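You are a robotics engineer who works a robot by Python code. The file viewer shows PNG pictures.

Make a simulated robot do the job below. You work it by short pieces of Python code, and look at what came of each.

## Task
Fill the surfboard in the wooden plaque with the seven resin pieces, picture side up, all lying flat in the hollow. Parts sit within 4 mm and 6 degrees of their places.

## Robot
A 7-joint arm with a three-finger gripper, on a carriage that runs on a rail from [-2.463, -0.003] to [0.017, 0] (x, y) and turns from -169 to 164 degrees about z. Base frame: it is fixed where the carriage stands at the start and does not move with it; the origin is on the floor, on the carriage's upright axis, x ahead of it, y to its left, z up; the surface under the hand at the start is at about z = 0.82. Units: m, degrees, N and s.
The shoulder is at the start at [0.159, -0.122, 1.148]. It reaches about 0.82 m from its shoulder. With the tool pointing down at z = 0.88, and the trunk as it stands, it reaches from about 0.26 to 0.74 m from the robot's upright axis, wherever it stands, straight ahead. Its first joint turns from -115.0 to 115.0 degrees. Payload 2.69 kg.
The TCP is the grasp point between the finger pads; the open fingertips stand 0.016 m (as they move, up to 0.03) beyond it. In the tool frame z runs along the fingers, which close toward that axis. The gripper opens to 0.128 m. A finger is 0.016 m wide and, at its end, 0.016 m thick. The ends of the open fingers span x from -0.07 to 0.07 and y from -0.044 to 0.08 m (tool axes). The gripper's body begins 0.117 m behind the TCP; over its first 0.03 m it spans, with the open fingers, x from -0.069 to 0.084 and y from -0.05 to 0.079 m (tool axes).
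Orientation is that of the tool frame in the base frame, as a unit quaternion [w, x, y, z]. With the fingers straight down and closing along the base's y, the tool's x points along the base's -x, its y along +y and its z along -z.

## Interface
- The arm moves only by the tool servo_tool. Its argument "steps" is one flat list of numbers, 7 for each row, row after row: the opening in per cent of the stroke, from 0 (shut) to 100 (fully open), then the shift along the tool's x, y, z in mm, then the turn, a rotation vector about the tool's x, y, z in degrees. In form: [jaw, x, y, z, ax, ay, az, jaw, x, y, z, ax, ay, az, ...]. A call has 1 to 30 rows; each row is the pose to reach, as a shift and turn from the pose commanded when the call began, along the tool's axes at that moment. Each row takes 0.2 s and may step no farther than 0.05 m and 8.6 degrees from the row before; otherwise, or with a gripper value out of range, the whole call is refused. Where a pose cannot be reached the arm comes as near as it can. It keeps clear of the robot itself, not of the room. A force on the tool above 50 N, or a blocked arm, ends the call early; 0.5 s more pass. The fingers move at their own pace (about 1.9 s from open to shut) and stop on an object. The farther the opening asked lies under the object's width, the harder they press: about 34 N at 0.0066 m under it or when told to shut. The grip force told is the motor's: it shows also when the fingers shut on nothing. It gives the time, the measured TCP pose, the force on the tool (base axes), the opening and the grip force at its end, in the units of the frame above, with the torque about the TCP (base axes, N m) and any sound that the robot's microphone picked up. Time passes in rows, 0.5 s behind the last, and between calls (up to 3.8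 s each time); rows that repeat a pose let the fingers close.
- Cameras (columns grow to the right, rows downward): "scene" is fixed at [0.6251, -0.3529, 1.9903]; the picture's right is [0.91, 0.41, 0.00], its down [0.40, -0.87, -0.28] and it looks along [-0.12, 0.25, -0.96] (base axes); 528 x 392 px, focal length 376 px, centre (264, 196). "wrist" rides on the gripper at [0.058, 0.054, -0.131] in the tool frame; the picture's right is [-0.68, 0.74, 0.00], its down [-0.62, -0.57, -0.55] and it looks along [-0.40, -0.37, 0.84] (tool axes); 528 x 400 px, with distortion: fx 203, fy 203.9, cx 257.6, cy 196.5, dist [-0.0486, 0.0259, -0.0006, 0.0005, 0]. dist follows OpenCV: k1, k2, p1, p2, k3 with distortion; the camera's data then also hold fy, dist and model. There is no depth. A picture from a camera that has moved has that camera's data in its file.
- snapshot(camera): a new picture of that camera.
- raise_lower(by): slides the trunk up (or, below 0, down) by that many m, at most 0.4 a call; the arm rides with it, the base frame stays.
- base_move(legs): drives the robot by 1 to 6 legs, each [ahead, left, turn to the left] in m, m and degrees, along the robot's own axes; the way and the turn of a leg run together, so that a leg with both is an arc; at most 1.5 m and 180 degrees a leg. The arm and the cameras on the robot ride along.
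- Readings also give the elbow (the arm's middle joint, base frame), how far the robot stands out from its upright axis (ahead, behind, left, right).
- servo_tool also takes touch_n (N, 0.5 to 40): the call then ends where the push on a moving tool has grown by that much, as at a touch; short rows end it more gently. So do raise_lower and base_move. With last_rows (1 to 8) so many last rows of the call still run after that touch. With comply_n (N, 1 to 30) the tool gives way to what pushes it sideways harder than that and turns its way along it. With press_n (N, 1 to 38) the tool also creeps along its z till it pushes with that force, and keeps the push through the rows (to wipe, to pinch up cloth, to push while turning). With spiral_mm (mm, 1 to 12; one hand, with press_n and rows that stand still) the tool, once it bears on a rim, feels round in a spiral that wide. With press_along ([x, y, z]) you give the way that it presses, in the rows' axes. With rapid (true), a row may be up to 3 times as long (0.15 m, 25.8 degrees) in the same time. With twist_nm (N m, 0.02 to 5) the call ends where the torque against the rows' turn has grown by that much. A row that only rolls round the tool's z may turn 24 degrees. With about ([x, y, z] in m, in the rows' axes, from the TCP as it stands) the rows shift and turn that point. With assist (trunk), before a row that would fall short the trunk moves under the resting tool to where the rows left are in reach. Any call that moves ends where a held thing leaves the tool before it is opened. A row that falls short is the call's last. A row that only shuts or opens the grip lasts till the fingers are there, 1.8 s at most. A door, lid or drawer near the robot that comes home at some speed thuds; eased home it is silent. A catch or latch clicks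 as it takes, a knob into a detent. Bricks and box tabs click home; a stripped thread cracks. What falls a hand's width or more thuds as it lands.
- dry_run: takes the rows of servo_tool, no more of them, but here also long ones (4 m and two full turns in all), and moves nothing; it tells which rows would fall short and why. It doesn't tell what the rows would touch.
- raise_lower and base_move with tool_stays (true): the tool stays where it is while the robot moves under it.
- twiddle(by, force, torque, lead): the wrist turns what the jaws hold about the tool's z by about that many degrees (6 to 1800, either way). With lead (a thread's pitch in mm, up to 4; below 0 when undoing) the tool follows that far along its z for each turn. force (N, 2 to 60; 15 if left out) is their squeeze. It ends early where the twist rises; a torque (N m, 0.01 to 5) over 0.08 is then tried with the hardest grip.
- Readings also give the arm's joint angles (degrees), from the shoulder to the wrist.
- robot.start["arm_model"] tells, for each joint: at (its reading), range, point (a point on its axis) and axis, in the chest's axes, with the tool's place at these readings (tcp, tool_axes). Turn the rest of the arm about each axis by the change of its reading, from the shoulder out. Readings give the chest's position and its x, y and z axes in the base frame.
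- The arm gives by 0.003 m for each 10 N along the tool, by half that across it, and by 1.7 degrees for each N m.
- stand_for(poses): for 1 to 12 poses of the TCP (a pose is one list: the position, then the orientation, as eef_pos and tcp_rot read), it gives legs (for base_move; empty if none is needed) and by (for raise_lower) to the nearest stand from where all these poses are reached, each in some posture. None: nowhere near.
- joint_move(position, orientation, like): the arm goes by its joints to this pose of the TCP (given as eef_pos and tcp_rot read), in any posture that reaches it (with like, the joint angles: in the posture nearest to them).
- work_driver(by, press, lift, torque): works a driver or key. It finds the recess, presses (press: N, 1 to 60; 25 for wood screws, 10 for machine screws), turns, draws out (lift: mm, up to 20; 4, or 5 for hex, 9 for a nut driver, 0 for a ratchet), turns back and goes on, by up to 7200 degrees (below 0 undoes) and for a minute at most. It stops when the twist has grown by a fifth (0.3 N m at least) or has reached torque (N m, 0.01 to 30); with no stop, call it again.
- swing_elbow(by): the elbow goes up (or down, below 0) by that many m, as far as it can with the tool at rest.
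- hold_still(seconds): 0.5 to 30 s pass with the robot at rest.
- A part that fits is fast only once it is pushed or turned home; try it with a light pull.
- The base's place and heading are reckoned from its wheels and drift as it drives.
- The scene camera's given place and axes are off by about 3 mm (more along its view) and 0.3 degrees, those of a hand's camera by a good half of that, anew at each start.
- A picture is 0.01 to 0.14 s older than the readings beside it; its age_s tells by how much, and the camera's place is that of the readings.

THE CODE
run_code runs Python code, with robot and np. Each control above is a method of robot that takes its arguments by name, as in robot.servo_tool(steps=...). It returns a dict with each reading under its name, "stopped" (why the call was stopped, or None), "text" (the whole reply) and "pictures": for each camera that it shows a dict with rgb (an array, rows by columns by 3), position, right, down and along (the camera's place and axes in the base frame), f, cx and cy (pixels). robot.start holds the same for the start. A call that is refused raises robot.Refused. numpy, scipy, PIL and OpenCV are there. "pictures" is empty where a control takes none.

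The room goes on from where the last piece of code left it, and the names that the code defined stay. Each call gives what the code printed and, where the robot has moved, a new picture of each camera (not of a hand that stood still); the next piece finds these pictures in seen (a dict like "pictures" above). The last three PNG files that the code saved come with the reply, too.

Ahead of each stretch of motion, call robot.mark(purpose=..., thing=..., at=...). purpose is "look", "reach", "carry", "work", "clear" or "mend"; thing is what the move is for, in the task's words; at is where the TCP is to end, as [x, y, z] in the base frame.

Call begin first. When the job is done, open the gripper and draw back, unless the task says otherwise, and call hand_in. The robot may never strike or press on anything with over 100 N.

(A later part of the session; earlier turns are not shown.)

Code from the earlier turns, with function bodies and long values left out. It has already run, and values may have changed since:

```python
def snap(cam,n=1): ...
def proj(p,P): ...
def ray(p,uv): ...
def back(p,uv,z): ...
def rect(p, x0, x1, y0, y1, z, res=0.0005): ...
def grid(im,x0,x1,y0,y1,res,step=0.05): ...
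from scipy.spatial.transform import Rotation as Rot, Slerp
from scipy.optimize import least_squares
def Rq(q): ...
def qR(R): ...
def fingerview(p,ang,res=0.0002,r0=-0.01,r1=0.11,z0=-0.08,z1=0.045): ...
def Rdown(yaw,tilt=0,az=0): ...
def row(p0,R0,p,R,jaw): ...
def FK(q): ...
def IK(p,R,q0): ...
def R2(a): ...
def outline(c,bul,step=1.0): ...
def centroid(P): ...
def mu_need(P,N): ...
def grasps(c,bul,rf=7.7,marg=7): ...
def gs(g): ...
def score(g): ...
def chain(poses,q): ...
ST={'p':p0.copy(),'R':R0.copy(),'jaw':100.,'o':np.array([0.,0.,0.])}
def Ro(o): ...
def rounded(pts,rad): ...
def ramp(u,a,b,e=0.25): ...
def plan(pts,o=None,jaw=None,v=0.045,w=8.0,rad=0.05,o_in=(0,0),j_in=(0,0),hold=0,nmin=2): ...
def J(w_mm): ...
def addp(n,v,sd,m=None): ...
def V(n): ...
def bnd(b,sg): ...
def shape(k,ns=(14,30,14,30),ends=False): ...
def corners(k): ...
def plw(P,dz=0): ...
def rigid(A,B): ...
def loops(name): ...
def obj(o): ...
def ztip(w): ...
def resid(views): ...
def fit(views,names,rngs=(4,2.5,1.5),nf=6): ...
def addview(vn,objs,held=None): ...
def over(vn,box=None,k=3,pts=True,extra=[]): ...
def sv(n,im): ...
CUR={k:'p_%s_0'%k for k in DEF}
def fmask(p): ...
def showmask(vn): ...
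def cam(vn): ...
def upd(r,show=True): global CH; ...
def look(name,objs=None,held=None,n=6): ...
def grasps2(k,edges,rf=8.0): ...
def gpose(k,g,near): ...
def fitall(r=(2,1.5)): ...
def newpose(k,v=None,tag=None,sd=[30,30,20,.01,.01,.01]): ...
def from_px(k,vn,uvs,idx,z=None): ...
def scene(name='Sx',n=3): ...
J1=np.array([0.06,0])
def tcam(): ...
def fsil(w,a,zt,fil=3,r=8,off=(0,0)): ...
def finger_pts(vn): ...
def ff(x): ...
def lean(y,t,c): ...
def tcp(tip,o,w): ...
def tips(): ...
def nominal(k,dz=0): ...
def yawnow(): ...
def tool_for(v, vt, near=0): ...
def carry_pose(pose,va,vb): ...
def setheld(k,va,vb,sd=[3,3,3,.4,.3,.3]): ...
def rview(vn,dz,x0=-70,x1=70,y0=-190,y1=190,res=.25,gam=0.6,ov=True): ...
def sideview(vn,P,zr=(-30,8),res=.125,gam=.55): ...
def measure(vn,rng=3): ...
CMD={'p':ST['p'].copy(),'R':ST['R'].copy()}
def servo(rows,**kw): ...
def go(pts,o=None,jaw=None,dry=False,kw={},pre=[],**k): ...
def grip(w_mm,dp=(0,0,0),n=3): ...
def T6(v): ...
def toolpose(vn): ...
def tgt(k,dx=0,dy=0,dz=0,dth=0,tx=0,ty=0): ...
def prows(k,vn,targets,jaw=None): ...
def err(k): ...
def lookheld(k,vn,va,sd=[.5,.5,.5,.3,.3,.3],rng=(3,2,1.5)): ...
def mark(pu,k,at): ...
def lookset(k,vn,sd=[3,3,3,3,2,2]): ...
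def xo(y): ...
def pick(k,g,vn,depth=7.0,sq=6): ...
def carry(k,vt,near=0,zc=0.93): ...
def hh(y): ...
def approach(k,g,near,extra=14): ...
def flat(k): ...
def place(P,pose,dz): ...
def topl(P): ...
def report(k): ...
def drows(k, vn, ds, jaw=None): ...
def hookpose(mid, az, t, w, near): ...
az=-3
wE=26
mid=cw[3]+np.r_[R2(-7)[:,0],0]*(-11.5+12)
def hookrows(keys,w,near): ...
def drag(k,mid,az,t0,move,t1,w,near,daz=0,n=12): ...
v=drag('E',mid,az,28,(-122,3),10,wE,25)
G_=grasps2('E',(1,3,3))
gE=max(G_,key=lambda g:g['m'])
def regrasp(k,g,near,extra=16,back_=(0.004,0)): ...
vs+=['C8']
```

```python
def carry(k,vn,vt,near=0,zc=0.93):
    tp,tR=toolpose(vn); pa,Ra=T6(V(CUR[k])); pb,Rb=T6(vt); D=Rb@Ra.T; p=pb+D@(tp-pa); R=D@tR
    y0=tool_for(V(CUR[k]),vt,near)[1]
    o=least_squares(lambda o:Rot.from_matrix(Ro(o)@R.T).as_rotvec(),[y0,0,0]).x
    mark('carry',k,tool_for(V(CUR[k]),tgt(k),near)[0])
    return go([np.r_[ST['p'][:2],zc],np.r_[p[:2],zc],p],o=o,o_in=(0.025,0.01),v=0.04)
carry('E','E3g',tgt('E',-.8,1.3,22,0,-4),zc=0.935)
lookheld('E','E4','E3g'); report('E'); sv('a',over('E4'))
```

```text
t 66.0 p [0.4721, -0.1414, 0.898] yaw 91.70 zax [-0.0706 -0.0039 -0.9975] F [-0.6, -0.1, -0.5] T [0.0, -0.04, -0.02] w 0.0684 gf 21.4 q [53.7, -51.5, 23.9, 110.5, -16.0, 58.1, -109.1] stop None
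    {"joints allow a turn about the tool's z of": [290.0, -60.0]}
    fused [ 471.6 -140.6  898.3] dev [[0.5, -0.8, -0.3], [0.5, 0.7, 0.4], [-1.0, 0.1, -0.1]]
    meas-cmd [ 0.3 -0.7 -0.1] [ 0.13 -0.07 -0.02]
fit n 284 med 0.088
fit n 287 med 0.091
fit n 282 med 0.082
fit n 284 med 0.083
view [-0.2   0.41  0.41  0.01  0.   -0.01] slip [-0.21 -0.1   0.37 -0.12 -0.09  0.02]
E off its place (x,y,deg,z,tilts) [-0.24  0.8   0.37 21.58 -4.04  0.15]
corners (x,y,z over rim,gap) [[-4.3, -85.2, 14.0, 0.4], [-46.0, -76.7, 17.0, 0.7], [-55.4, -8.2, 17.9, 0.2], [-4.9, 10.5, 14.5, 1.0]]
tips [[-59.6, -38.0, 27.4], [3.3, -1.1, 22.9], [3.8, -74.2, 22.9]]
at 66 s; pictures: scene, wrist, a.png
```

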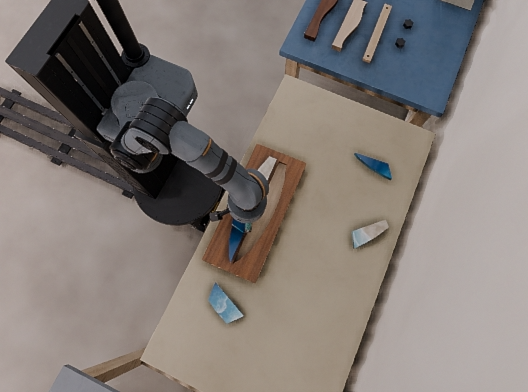

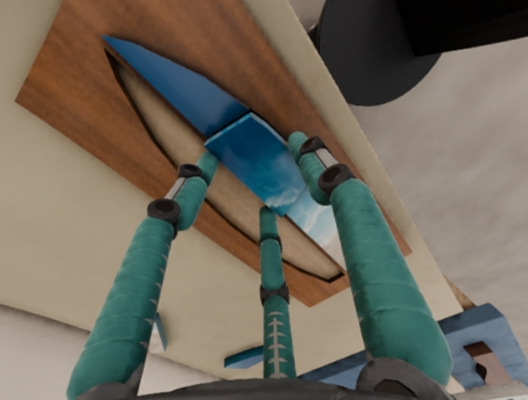

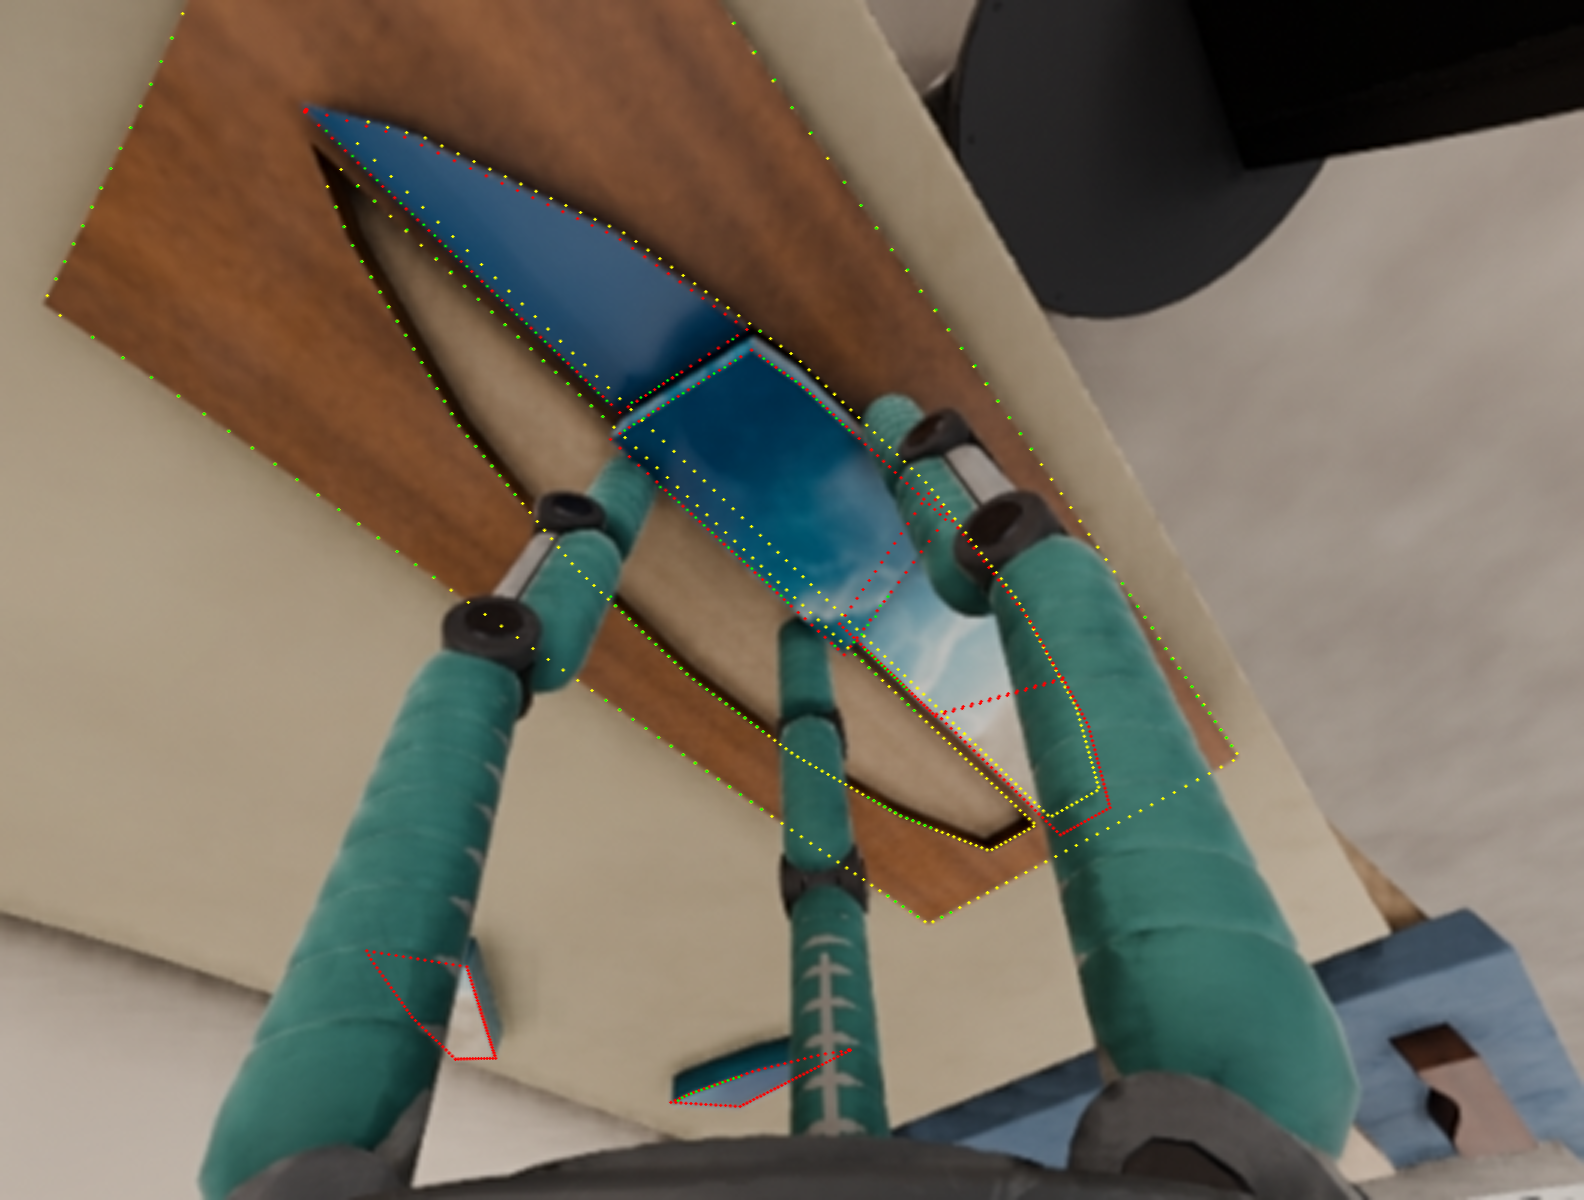

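```python
servo(prows('E','E4',[tgt('E',-.6,1.2,19.5,.1,-4.3),tgt('E',-.9,1.4,16,0,-4.6),tgt('E',-.9,1.4,12.5,0,-4.6),tgt('E',-.9,1.4,9.5,0,-4.6),tgt('E',-.9,1.4,7.5,0,-4.6),tgt('E',-.6,1.4,6.4,0,-4.6)]),touch_n=4)
lookheld('E','E5','E4'); report('E')
```

```text
t 67.5 p [0.4716, -0.1371, 0.8819] yaw 91.20 zax [-0.0833 -0.0079 -0.9965] F [0.0, -0.1, -0.5] T [-0.04, -0.03, 0.01] w 0.0684 gf 21.0 q [53.4, -51.7, 26.2, 111.3, -15.5, 55.2, -106.9] stop None
    {"joints allow a turn about the tool's z of": [290.0, -60.0]}
    fused [ 471.5 -137.1  882. ] dev [[0.1, 0.0, -0.1], [1.1, 1.3, -0.1], [-1.2, -1.3, 0.2]]
    meas-cmd [ 0.1  2.6 -1. ] [-0.05  0.12 -0.11]
fit n 284 med 0.065
fit n 278 med 0.067
fit n 274 med 0.062
fit n 265 med 0.072
view [-0.64 -0.21 -0.22 -0.01 -0.   -0.02] slip [ 0.3  -0.09 -0.3   0.18  0.11  0.01]
E off its place (x,y,deg,z,tilts) [-0.52  3.22 -0.39  5.84 -4.64 -0.12]
corners (x,y,z over rim,gap) [[-5.3, -83.1, -1.7, 1.4], [-46.8, -74.1, 1.7, 0.5], [-55.3, -5.4, 2.3, 0.6], [-4.6, 12.6, -1.8, 0.8]]
tips [[-59.9, -34.3, 11.7], [3.2, 2.1, 6.1], [3.1, -71.0, 6.6]]
at 68 s; pictures: scene, wrist
```

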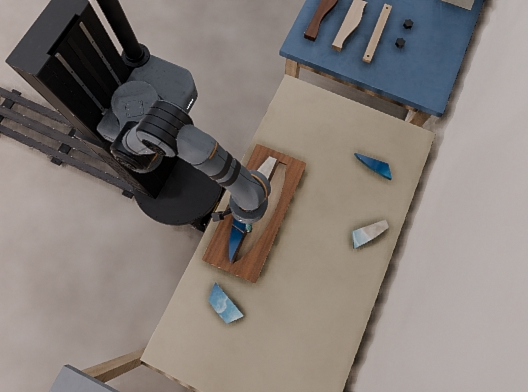

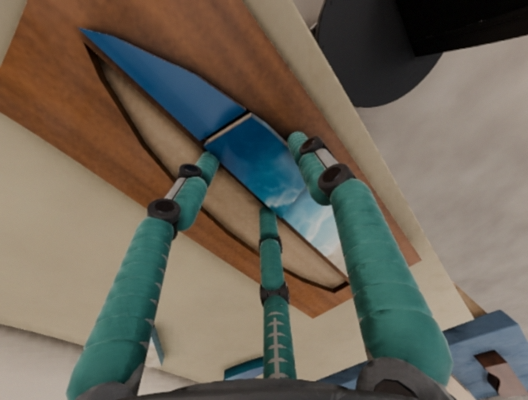

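```python
servo(drows('E','E5',[(.3,-.2,-.4,.1,1),(.4,-.4,-1.3,.2,2.3),(.4,-.6,-2.4,.2,3.6),(.3,-1.0,-3.5,.2,4.4),(.3,-1.6,-4.3,.2,4.6),(.3,-2,-4.8,.2,4.6)]),touch_n=6)
lookheld('E','E6','E5'); report('E')
print(place(corners('D'),CUR['D'],0).round(1),place(centroid(shape('D'))[None],CUR['D'],0).round(1))
gD=grasps2('D',(0,1,3))[0]; print(gs(gD),gD['Q'].round(1),gpose('D',gD,0))
g=grasps2('D',(3,1,1))[0]; print(gs(g),g['Q'].round(1),gpose('D',g,0))
```

```text
t 68.9 p [0.4692, -0.1401, 0.8788] yaw 91.46 zax [-0.0042 -0.0071 -1.    ] F [-0.1, 0.3, -1.1] T [0.02, -0.02, 0.01] w 0.0684 gf 20.7 q [56.1, -54.8, 23.7, 116.7, -12.9, 46.4, -104.2] stop None
    {"joints allow a turn about the tool's z of": [290.0, -70.0]}
    fused [ 468.8 -139.5  878.7] dev [[0.4, -0.6, 0.1], [0.4, 1.2, -0.2], [-0.8, -0.6, 0.1]]
    meas-cmd [-0.1  0.7  0.1] [-0.01  0.18  0.01]
fit n 285 med 0.063
fit n 296 med 0.078
fit n 291 med 0.073
fit n 293 med 0.079
view [-0.77  0.45  0.56  0.06 -0.03 -0.04] slip [ 0.04 -0.14 -0.14  0.12  0.12 -0.02]
E off its place (x,y,deg,z,tilts) [ 0.33  1.1  -0.23  1.35 -0.02 -0.19]
corners (x,y,z over rim,gap) [[-4.2, -85.1, -4.2, 0.4], [-45.9, -76.2, -4.2, 0.9], [-54.6, -7.6, -4.4, 1.0], [-3.8, 10.5, -4.5, -0.0]]
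tips [[-60.5, -36.8, 4.9], [2.6, -0.1, 4.3], [2.9, -73.2, 4.9]]
[[787.  -38.2 821.4]
 [810.4 -85.7 821.4]
 [885.   21.  821.4]
 [867.3  39.4 821.4]] [[834.7 -21.9 821.4]]
e(0, 1, 3) c=[25.9 85.1] R=34.8 a=-91.9 m=24 dev=32 off=26 mu=0.12 [[ 24.8  50.4]
 [ 56.7 101.6]
 [ -3.7 103.5]] (array([ 0.81623669, -0.03993109,  0.82143657]), np.float64(12.132837156873364))
e(3, 1, 1) c=[ 34.  112.2] R=38.3 a=-169.2 m=32 dev=57 off=8 mu=0.10 [[ -3.7 104.9]
 [ 59.2  83.2]
 [ 46.6 148.3]] (array([ 0.84129704, -0.02696781,  0.82143689]), np.float64(54.84457730208965))
at 69 s; pictures: scene, wrist
```

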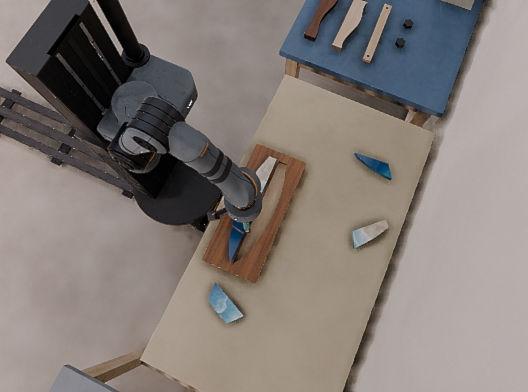

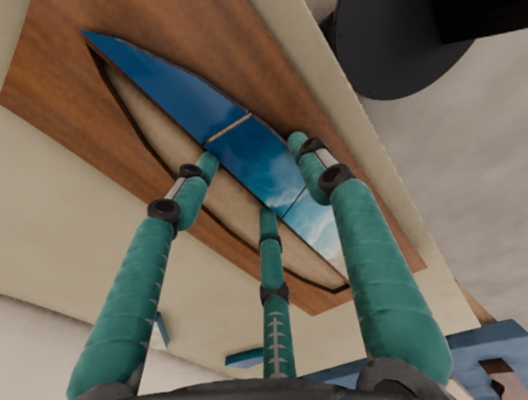

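```python
mark('clear','E',ST['p']+[0,0,0.04])
r0=drows('E','E6',[(0,0,-1.2)])[0]; servo([r0,[J(77)]+r0[1:]])
lookset('E','E7',[3,3,3,2,.1,.1]); flat('E')
def edge_hit(k,dirdeg):
    P=place(shape(k,(100,200,100,200)),CUR[k],0); ce=place(centroid(shape(k))[None],CUR[k],0)[0]; a=np.degrees(np.arctan2(*(P-ce)[:,1::-1].T)); return P[np.abs((a-dirdeg+180)%360-180).argmin()]
hit=edge_hit('D',-15); az=-34; wE=26; mid=hit+np.r_[R2(az)[:,0],0]*22; print(hit,mid)
p1,o1=hookpose(mid+[0,0,33],az,38,wE,0); p2,_=hookpose(mid+[0,0,8],az,38,wE,0); print(p1,o1,np.linalg.norm((p1-0.28*Ro(o1)[:,2])[:2]-J1))
mark('reach','D',p2)
go([np.r_[ST['p'][:2],0.925],np.r_[p1[:2],0.925],p1],o=o1,jaw=J(wE),o_in=(0.03,0.03),j_in=(0.035,0.02))
look('D1'); fit(['D1'],['v_D1',CUR['D']],(4,2,1.5)); print(V(CUR['D']).round(1),V('v_D1').round(2),tips().round(1))
sv('a',over('D1',k=2))
```

```text
t 69.6 p [0.4697, -0.1406, 0.8773] yaw 91.46 zax [-0.0042 -0.0071 -1.    ] F [0.0, 0.5, -1.3] T [-0.05, 0.01, 0.01] w 0.0773 gf 0.2 q [56.1, -54.8, 23.9, 116.7, -12.9, 46.2, -104.1] stop None
    {"joints allow a turn about the tool's z of": [290.0, -70.0]}
    fused [ 469.2 -140.2  877.3] dev [[0.5, -0.4, 0.0], [0.7, 0.2, -0.5], [-1.2, 0.2, 0.5]]
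    meas-cmd [ 0.3 -0.5 -0.2] [-0.04  0.15  0.01]
fit n 306 med 0.076
view [-0.33  0.67  0.11  0.03 -0.01 -0.05]
E off its place (x,y,deg,z,tilts) [ 0.22  0.29 -0.2   0.71 -0.02 -0.19]
[857.09612392 -27.79597359 821.43717587] [875.33495052 -40.09821747 821.43717587]
[ 0.8670472  -0.03450806  0.88428737] [ -4.          31.50342776 -21.24933033] 0.6670107440727426
t 73.7 p [0.8661, -0.0372, 0.8861] yaw -9.75 zax [ 0.5131 -0.3475 -0.7848] F [-0.5, 0.1, 0.9] T [-0.02, -0.02, 0.01] w 0.0261 gf 0.1 q [9.1, -18.7, 69.4, 36.5, -49.7, 58.3, 14.9] stop None
    {"joints allow a turn about the tool's z of": [170.0, -180.0]}
    fused [865.6 -36.7 885.9] dev [[0.5, -0.5, 0.2], [-0.0, 0.6, -0.2], [-0.4, -0.0, 0.0]]
    meas-cmd [-1.4 -2.1  1.6] [-0.21 -0.23 -0.12]
fit n 80 med 0.076
[835.8 -22.1 -46.   -0.   -0.   -0. ] [ 0.03  0.2  -0.07 -0.01  0.    0.01] [[884.3 -27.3 856.1]
 [894.5 -56.2 875.7]
 [863.8 -57.5 856.1]]
at 74 s; pictures: scene, wrist, a.png
```

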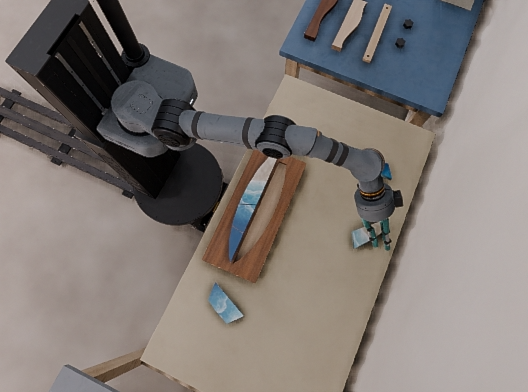

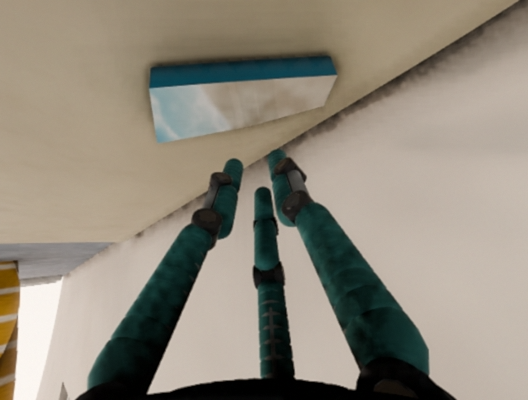

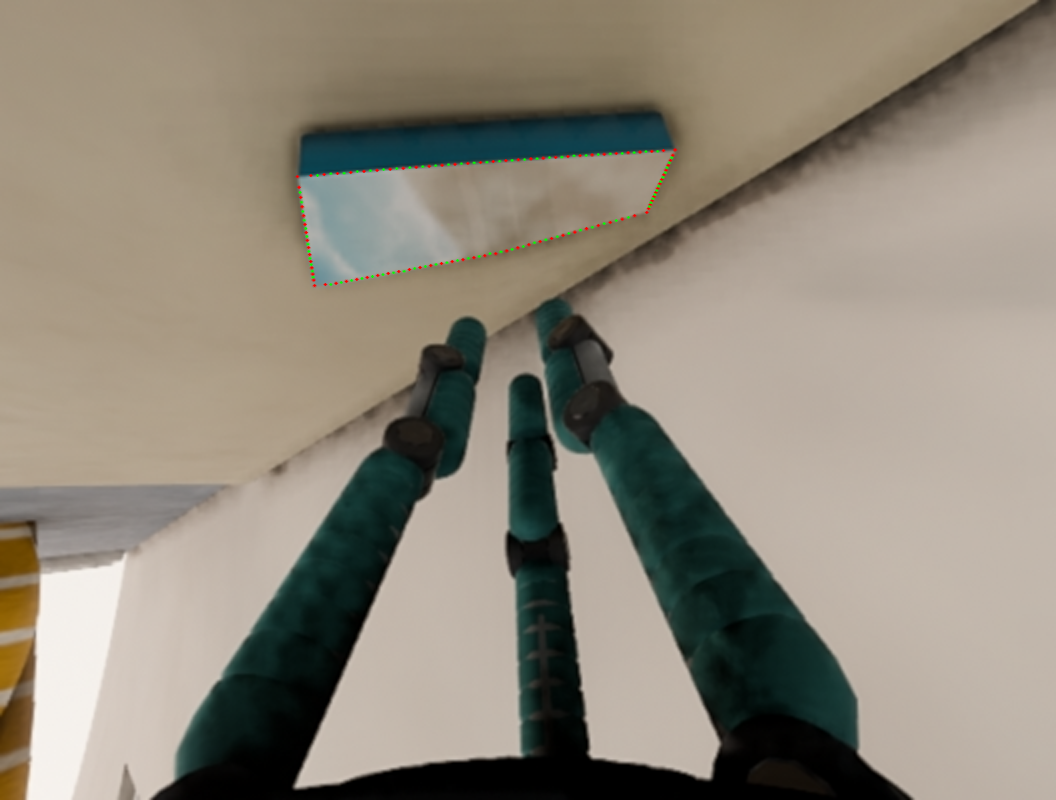

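```python
vs+=['E7','D1']
v=drag('D',mid+[0,0,0.7],az,38,(-130,36),14,wE,0,n=13)
v[:2]+=[-119,31]; newpose('D',v)
look('D2'); print(tips().round(1))
sv('a',over('D2',k=2))
```

```text
every row is in reach
t 77.1 p [0.7484, -0.005, 0.8589] yaw -4.79 zax [ 0.2038 -0.1343 -0.9698] F [-0.3, 0.1, -0.3] T [0.05, -0.02, -0.01] w 0.0261 gf 0.0 q [18.7, -28.4, 57.6, 55.9, -29.6, 66.4, 1.1] stop None
    {"joints allow a turn about the tool's z of": [170.0, -170.0]}
    fused [747.7  -5.4 858.9] dev [[0.7, 0.4, 0.0], [-0.6, -0.4, -0.5], [-0.0, -0.0, 0.5]]
    meas-cmd [-0.1  0.4 -0.6] [ 0.04 -0.24 -0.01]
[[755.6  11.5 827.6]
 [770.7 -20.8 835.3]
 [735.2 -18.8 827.5]]
at 77 s; pictures: scene, wrist, a.png
```

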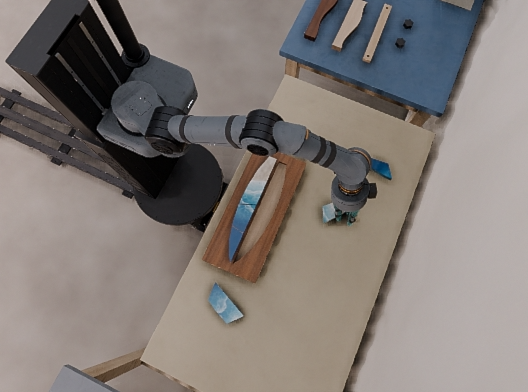

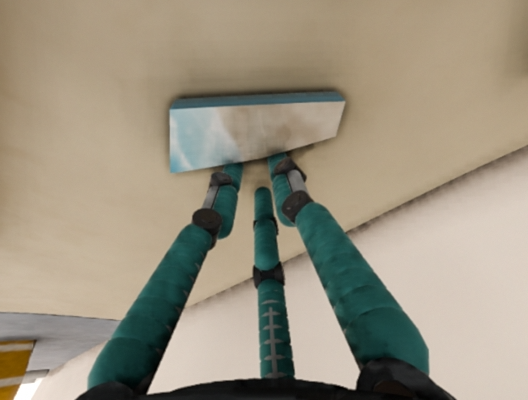

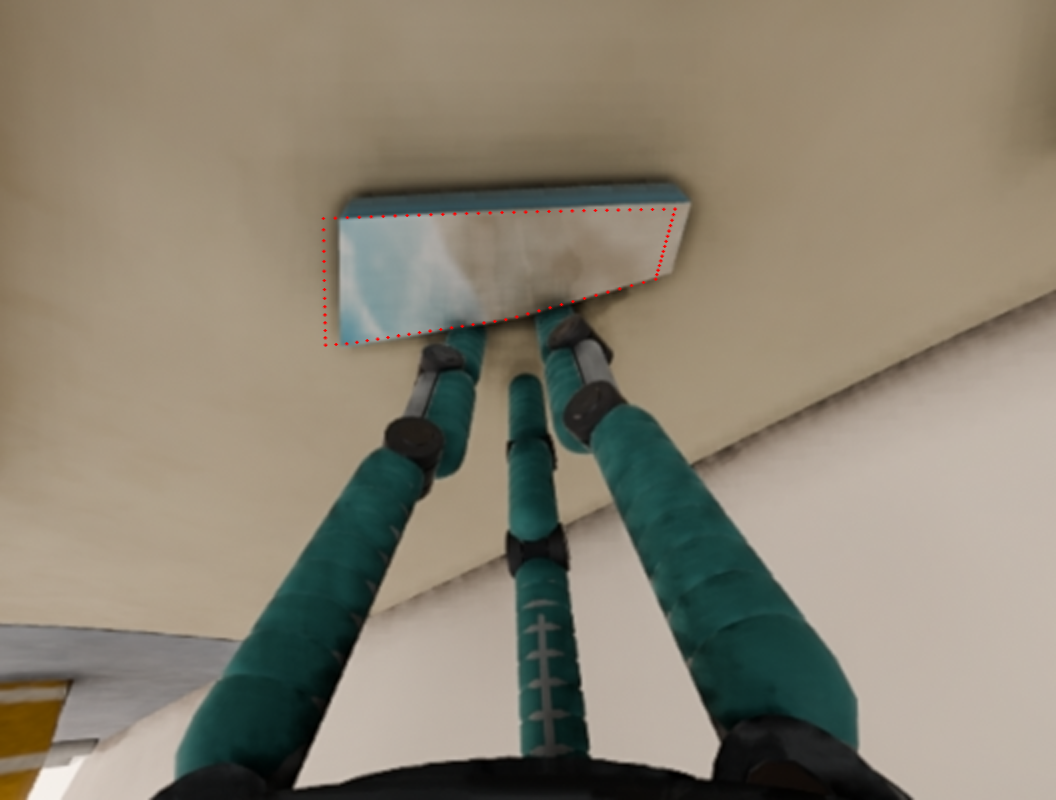

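```python
addp(CUR['D'],from_px('D','D2',np.array([(339,218),(342,346),(672,272),(691,202)])/2-.25,[0,1,2,3]),[30,30,20,.01,.01,.01])
fit(['D2'],[CUR['D'],'v_D2'],(2,1.5)); print(V(CUR['D']).round(1))
regrasp('D',gD,10,16,(0.003,-0.002))
look('D3'); vs+=['D3']
fit(['D3'],['v_D3',CUR['D']],(3,2))
fitall((2,1.5)); print(V(CUR['D']).round(2),V('v_D3').round(2),V('cuts').round(2)); [err(k) for k in 'AECG']
sv('a',over('D3',k=2))
```

```text
D [720.3  13.3] -44.5 err 0.3
fit n 71 med 0.064
[720.1  13.1 -44.7   0.   -0.   -0. ]
[ 0.70084803 -0.00559326  0.82143646] 13.381321010525312 0.6408724419537963
t 78.8 p [0.7029, -0.0056, 0.8788] yaw 13.33 zax [ 0.0005 -0.004  -1.    ] F [-0.7, -0.5, -0.2] T [0.02, 0.03, 0.0] w 0.0693 gf 0.1 q [15.8, -20.2, 56.7, 50.6, -25.2, 86.3, -33.9] stop None
    {"joints allow a turn about the tool's z of": [210.0, -130.0]}
    fused [702.2  -5.7 878.9] dev [[0.7, 0.1, -0.1], [-0.7, -0.4, -0.9], [0.0, 0.3, 1.0]]
    meas-cmd [ 1.4 -0.1 -0. ] [-0.14 -0.06 -0.13]
fit n 100 med 0.104
fit n 6623 med 0.078
z [821.41  16.01  23.88   5.7 ]
pl [ 486.19 -102.48    1.3 ]
rect [ 87.87 207.24 177.33   3.87]
cl [0.45 0.89]
mount [-1.34 -0.64  1.14 -0.03  0.4  -0.02]
intr [ 0.16 -0.11 -0.52]
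[719.17  11.73 -44.9    0.     0.    -0.  ] [-0.15 -0.27 -0.06  0.03 -0.02 -0.  ] [-86.44   0.21  10.34  -0.36  71.25   0.44 -65.79   0.52  64.9   -0.32]
A off its place (x,y,deg,z,tilts) [ 0.44 -0.41  0.01  0.13 -0.   -0.  ]
E off its place (x,y,deg,z,tilts) [ 0.43  0.22 -0.16  0.12  0.    0.  ]
C off its place (x,y,deg,z,tilts) [ 0.58  1.88 -0.17  0.05 -0.    0.  ]
G off its place (x,y,deg,z,tilts) [-0.23  0.4  -0.23  0.08 -0.   -0.  ]
at 79 s; pictures: scene, wrist, a.png
```

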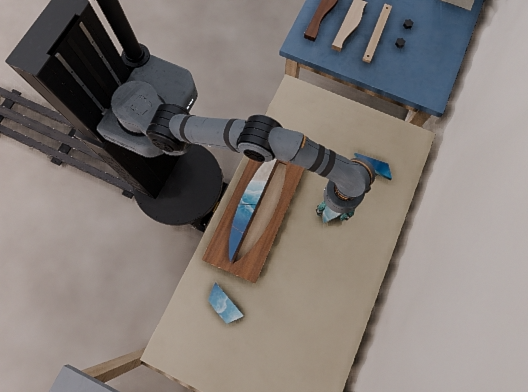

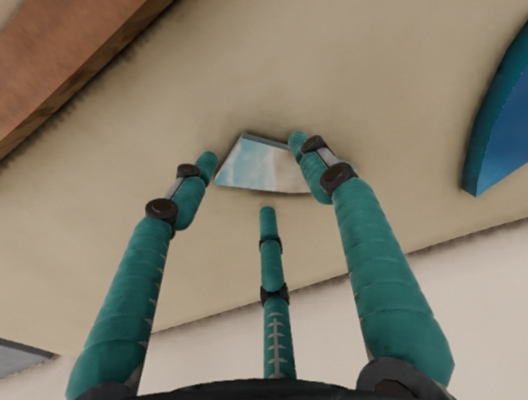

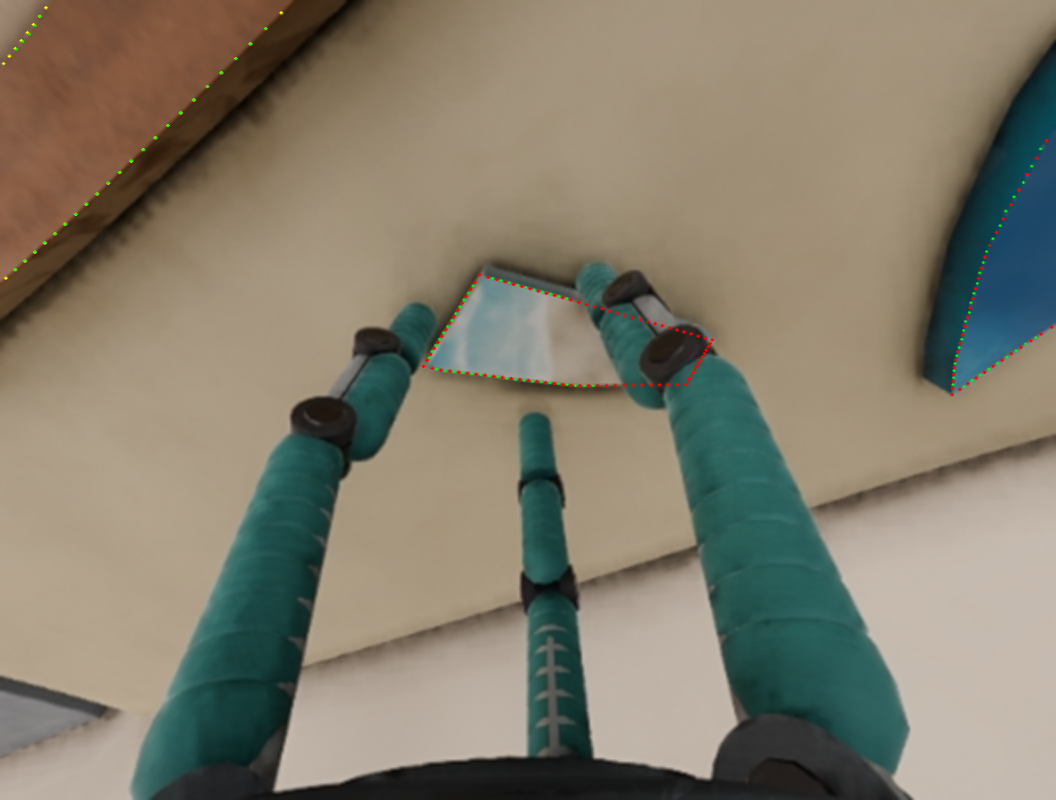

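```python
def pick(k,g,vn,depth=7.0,sq=6):
    c,y=gpose(k,g,ST['o'][0]); wg=2*(g['R']-8); p=tcp(c+[0,0,(V('z')[1]-depth)/1000],y,wg)
    tp,tR=toolpose(vn); r=np.array(row(tp,CMD['R'],p,Rdown(y),ST['jaw'])); rows=[]
    for fxy,fz in((.5,.12),(.9,.4),(1,.72),(1,.92),(1,1)):
        rows.append([r[0],r[1]*fxy,r[2]*fxy,r[3]*fz,*(r[4:]*fxy)])
    print('descend',r.round(1)); rr=servo(rows,touch_n=5); ST['o']=np.array([y,0,0])
    assert not rr['stopped']
    dz=(p[2]-ST['p'][2])*1000
    grip(wg-sq,(0,0,dz*0.7 if abs(dz)>0.8 else 0),n=2); print('expected width',round(wg,1))
    newpose(k); look(vn+'g',held=CUR[k]); fit([vn+'g'],['v_'+vn+'g',CUR[k]],(4,2,1.5)); print(V(CUR[k]).round(2),V('v_'+vn+'g').round(2))
    print('depth',(V('z')[0]+V('z')[1]-tips()[:,2]).round(1))
    assert ST['r']['grip_force']>10
pick('D',gD,'D3',depth=6.2)
sv('a',over('D3g',(160,90,400,250),5))
```

```text
descend [54.4  2.2 -0.7 17.9 -0.   0.   0.1]
t 80.3 p [0.6992, -0.0056, 0.8611] yaw 13.21 zax [ 0.0005 -0.004  -1.    ] F [-0.1, 0.8, -0.5] T [0.05, -0.03, 0.0] w 0.0693 gf 0.1 q [16.9, -21.6, 57.6, 53.2, -23.6, 82.1, -31.9] stop None
    {"joints allow a turn about the tool's z of": [210.0, -140.0]}
    fused [699.3  -5.7 861. ] dev [[-0.1, 0.1, 0.1], [-0.2, -0.2, -0.9], [0.3, 0.1, 0.8]]
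    meas-cmd [-0.4  1.1 -0.1] [-0.12  0.03 -0.06]
t 81.5 p [0.6992, -0.0055, 0.8612] yaw 13.21 zax [ 0.0005 -0.004  -1.    ] F [-0.5, 0.7, 0.0] T [-0.04, 0.05, 0.0] w 0.0528 gf 19.9 q [16.9, -21.6, 57.6, 53.1, -23.6, 82.2, -32.0] stop None
    {'mean force': [0.09, 0.19, 0.2], "joints allow a turn about the tool's z of": [210.0, -140.0]}
    fused [699.4  -5.6 861.2] dev [[-0.2, 0.1, 0.0], [-0.3, -0.3, -1.0], [0.5, 0.2, 1.0]]
    meas-cmd [-0.1  0.5  0.1] [-0.07  0.02 -0.03]
expected width 53.6
fit n 74 med 0.087
[719.61  13.12 -44.77  -0.    -0.    -0.  ] [-0.16  0.3   0.62 -0.01 -0.03 -0.  ]
depth [6.1 6.  5.9]
at 81 s; pictures: scene, wrist, a.png
```

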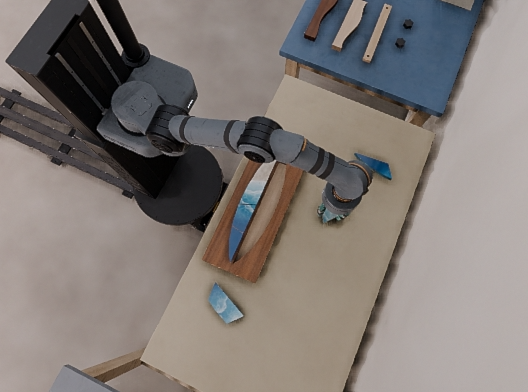

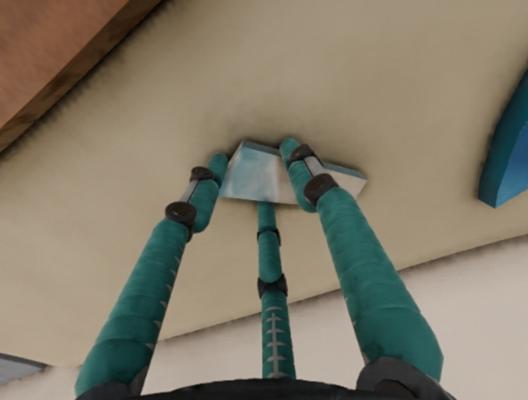

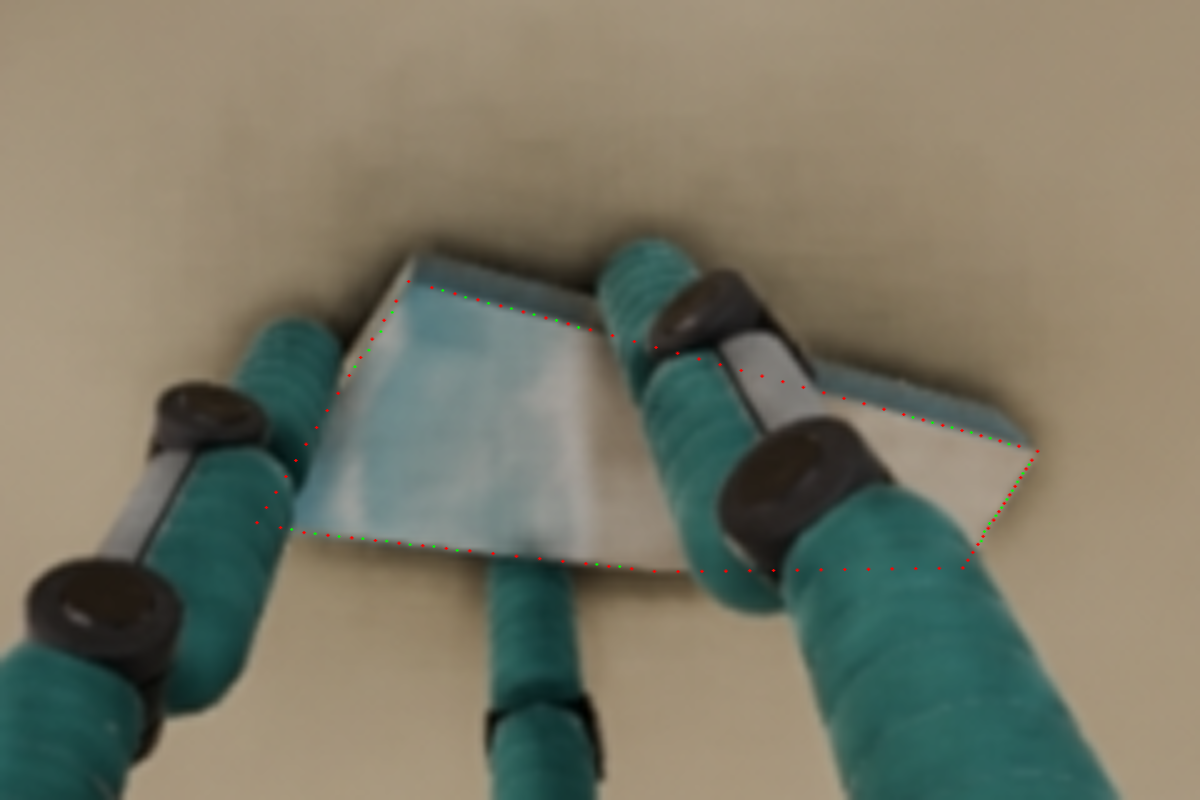

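```python
carry('D','D3g',tgt('D',.6,-7,15,0,-3.5,-1.2),zc=0.925)
lookheld('D','D4','D3g'); report('D'); sv('a',over('D4'))
```

```text
t 83.9 p [0.5144, -0.0267, 0.8949] yaw 59.17 zax [-0.0603 -0.0274 -0.9978] F [-0.5, 0.7, -0.4] T [-0.02, 0.01, 0.01] w 0.0528 gf 20.0 q [38.4, -51.2, 27.2, 105.8, -16.8, 59.3, -61.7] stop None
    {"joints allow a turn about the tool's z of": [240.0, -110.0]}
    fused [514.4 -25.5 894.4] dev [[-0.0, -1.2, 0.5], [1.0, 0.9, 0.3], [-1.0, 0.2, -0.7]]
    meas-cmd [ 1.  -1.7 -0.1] [-0.2   0.02  0.01]
fit n 401 med 0.102
fit n 399 med 0.103
fit n 393 med 0.101
fit n 394 med 0.102
view [-0.21 -0.38  0.44  0.01  0.04 -0.01] slip [-0.02  0.12  0.09  0.05  0.02  0.01]
D off its place (x,y,deg,z,tilts) [ 1.43 -8.9   0.08 14.33 -3.52 -1.37]
corners (x,y,z over rim,gap) [[5.9, 56.4, 11.0, 2.0], [56.3, 40.2, 8.3, -0.9], [31.1, 168.0, 7.0, 1.8], [5.7, 167.9, 8.6, 1.8]]
tips [[-0.9, 93.8, 20.8], [58.5, 91.6, 17.2], [27.0, 41.2, 20.4]]
at 84 s; pictures: scene, wrist, a.png
```

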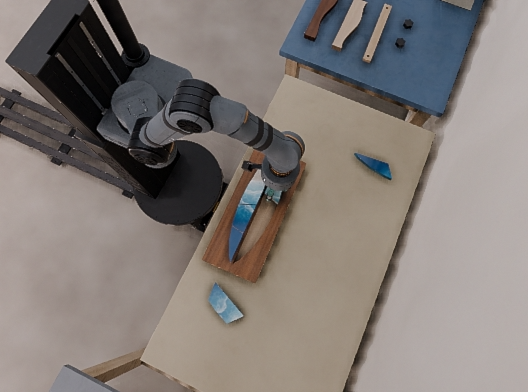

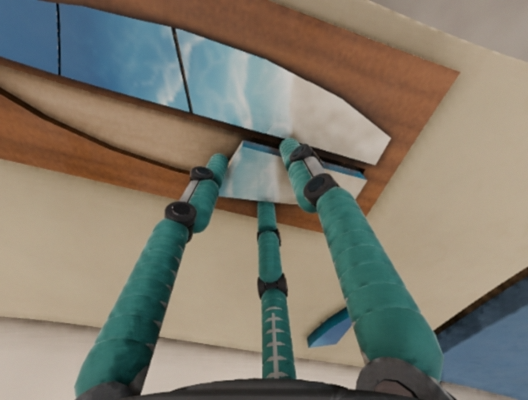

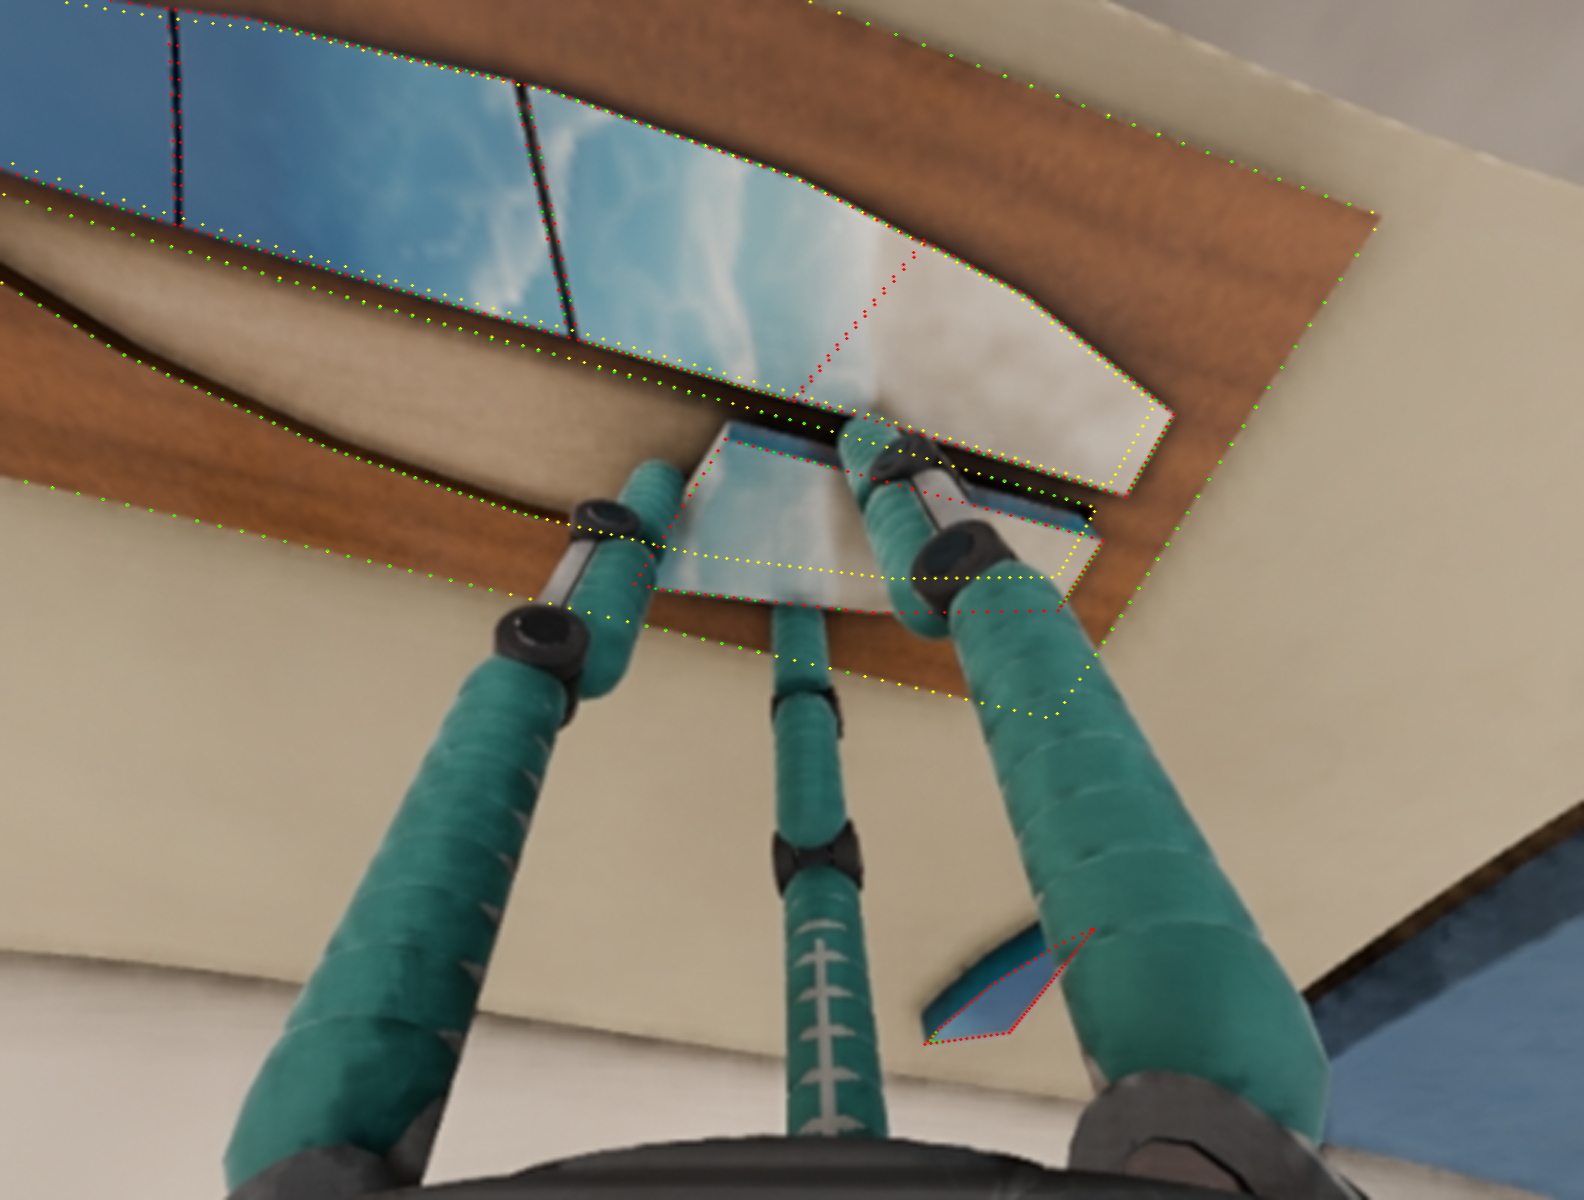

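```python
a=(0,-3.5,-1.35)
servo(prows('D','D4',[tgt('D',.6,-7.8,12.8,*a),tgt('D',.1,-6.8,10.5,*a),tgt('D',.1,-6,8.3,*a),tgt('D',.1,-5.3,6.5,*a),tgt('D',.1,-4.5,5.2,*a)]),touch_n=3.5)
lookheld('D','D5','D4'); report('D')
```

```text
t 85.3 p [0.5123, -0.0206, 0.8844] yaw 59.08 zax [-0.0604 -0.0273 -0.9978] F [0.3, -0.3, -1.6] T [-0.02, 0.04, -0.02] w 0.0528 gf 19.9 q [38.3, -52.0, 28.1, 106.9, -16.0, 56.9, -60.0] stop None
    {"joints allow a turn about the tool's z of": [240.0, -110.0]}
    fused [512.  -20.  884.6] dev [[0.3, -0.6, -0.2], [0.3, 0.3, 0.4], [-0.6, 0.3, -0.2]]
    meas-cmd [-0.6  0.5 -0.7] [-0.15  0.06 -0.01]
fit n 372 med 0.111
fit n 377 med 0.101
fit n 375 med 0.1
fit n 377 med 0.104
view [-0.49  0.1   0.14 -0.03  0.04 -0.03] slip [-0.03  0.05  0.    0.01  0.05 -0.05]
D off its place (x,y,deg,z,tilts) [-0.47 -3.44  0.    5.06 -3.46 -1.41]
corners (x,y,z over rim,gap) [[3.9, 61.9, 1.8, 0.1], [54.3, 45.6, -0.9, 1.0], [29.3, 173.4, -2.4, 2.0], [3.8, 173.4, -0.8, -0.0]]
tips [[-3.2, 99.5, 11.0], [56.2, 97.2, 7.4], [24.6, 46.8, 10.6]]
at 85 s; pictures: scene, wrist
```

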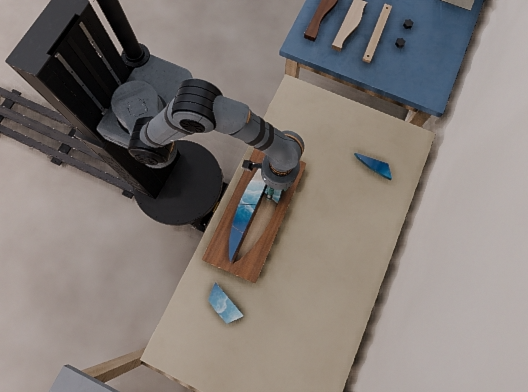

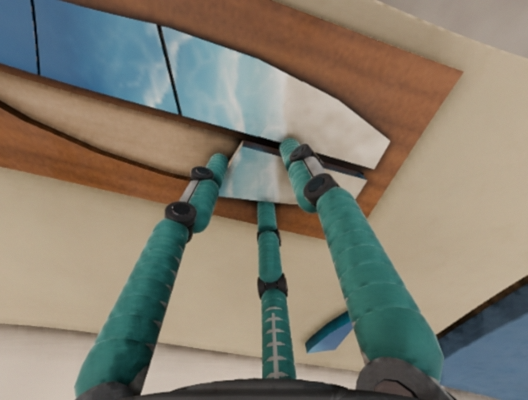

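```python
servo(drows('D','D5',[(.4,1.2,-.1),(.7,2.5,-.3),(.8,3.5,-.6),(.8,3.8,-1.3),(.8,3.8,-2.1),(.8,3.8,-2.8)]),touch_n=3.5)
lookheld('D','D6','D5'); report('D')
```

```text
t 87.2 p [0.5138, -0.017, 0.8863] yaw 59.07 zax [-0.0613 -0.0256 -0.9978] F [1.2, -0.2, 1.1] T [0.02, 0.05, 0.01] w 0.0528 gf 19.8 q [37.9, -52.0, 28.3, 106.7, -15.9, 57.0, -59.8] stop stopped in row 6: the force on the tool changed by as much as was asked; the commanded pose now lies on the row's line, as far along as the tool got
    {"joints allow a turn about the tool's z of": [240.0, -110.0], 'stopped in row 6': "the force on the tool changed by as much as was asked; the commanded pose now lies on the row's line, as far along as the tool got"}
    fused [512.5 -16.1 884.9] dev [[1.3, -0.9, 1.4], [-0.4, 0.8, -0.4], [-0.8, 0.1, -1.0]]
    meas-cmd [-0.4  0.3  2.8] [-0.01  0.09  0.04]
fit n 367 med 0.105
fit n 367 med 0.103
fit n 365 med 0.104
fit n 367 med 0.107
view [-0.77 -0.18  1.   -0.01  0.02 -0.02] slip [ 0.    0.06 -0.02 -0.02  0.03 -0.06]
D off its place (x,y,deg,z,tilts) [ 0.35  0.23  0.01  4.44 -3.49 -1.41]
corners (x,y,z over rim,gap) [[4.8, 65.5, 1.2, 0.9], [55.1, 49.3, -1.5, 0.1], [30.2, 177.1, -3.0, 0.1], [4.7, 177.1, -1.4, 0.8]]
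tips [[-2.6, 103.4, 11.3], [56.8, 101.1, 7.7], [25.2, 50.7, 10.8]]
at 87 s; pictures: scene, wrist
```

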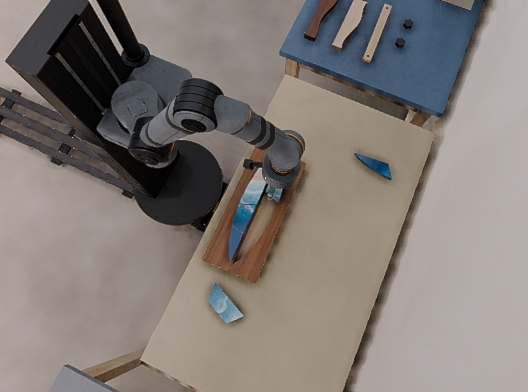

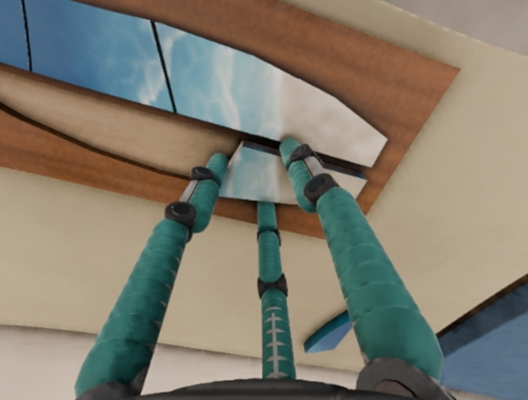

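```python
mark('clear','D',ST['p']+[0,0,0.04])
grip(57.5,(0,0,0.8),n=2)
newpose('D',tgt('D',.3,.2)); lookset('D','D7',[2,2,2,3,2,2]); report('D')
sv('a',over('D7',(130,60,430,260),5,False))
print(place(corners('B'),CUR['B'],0).round(1),place(centroid(shape('B'))[None],CUR['B'],0).round(1),edge_hit('B',0),edge_hit('B',5))
for e in((3,1,1),(2,1,3)):
    g=grasps2('B',e)[0]; print(gs(g),g['Q'].round(1),gpose('B',g,0))
```

```text
t 87.9 p [0.513, -0.0165, 0.8853] yaw 59.17 zax [-0.062  -0.0284 -0.9977] F [0.4, -0.3, 0.3] T [0.04, 0.0, -0.01] w 0.0572 gf 0.0 q [37.8, -52.0, 28.2, 106.7, -16.0, 57.2, -59.7] stop None
    {"joints allow a turn about the tool's z of": [240.0, -110.0]}
    fused [512.5 -15.7 884.8] dev [[0.5, -0.8, 0.5], [0.7, 0.6, -0.1], [-1.2, 0.2, -0.3]]
    meas-cmd [-0.   0.4 -0.8] [-0.09  0.07  0.04]
fit n 362 med 0.111
view [-0.29  0.15 -0.05 -0.05  0.05 -0.01]
D off its place (x,y,deg,z,tilts) [-0.08 -1.08  0.14  0.83  0.1   0.44]
corners (x,y,z over rim,gap) [[4.4, 64.1, -5.3, 0.5], [54.8, 48.1, -5.3, 0.4], [29.6, 175.8, -4.4, 1.0], [4.1, 175.7, -4.4, 0.2]]
tips [[-4.5, 104.9, 11.5], [58.7, 102.6, 7.7], [25.1, 48.9, 11.1]]
[[700.4 210.5 821.4]
 [700.4 209.5 821.4]
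 [841.5 174.7 821.4]
 [812.8 219.9 821.4]] [[780.1 198.5 821.4]] [826.43642683 198.4582608  821.40788581] [823.8584819  202.52606389 821.40787699]
e(3, 1, 1) c=[  29.3 -101.7] R=34.5 a=163.5 m=26 dev=57 off=7 mu=0.15 [[  -3.7  -91.9]
 [  37.4 -135.2]
 [  54.2  -77.8]] (array([0.77952221, 0.19202939, 0.82140775]), np.float64(-11.659168091169846))
e(2, 3, 1) c=[ 22.8 -79.2] R=31.2 a=92.0 m=24 dev=32 off=21 mu=0.05 [[ 21.8 -48. ]
 [ -3.7 -95.7]
 [ 50.4 -93.9]] (array([0.80136891, 0.20037545, 0.82140781]), np.float64(36.77852776542363))
at 88 s; pictures: scene, wrist, a.png
```

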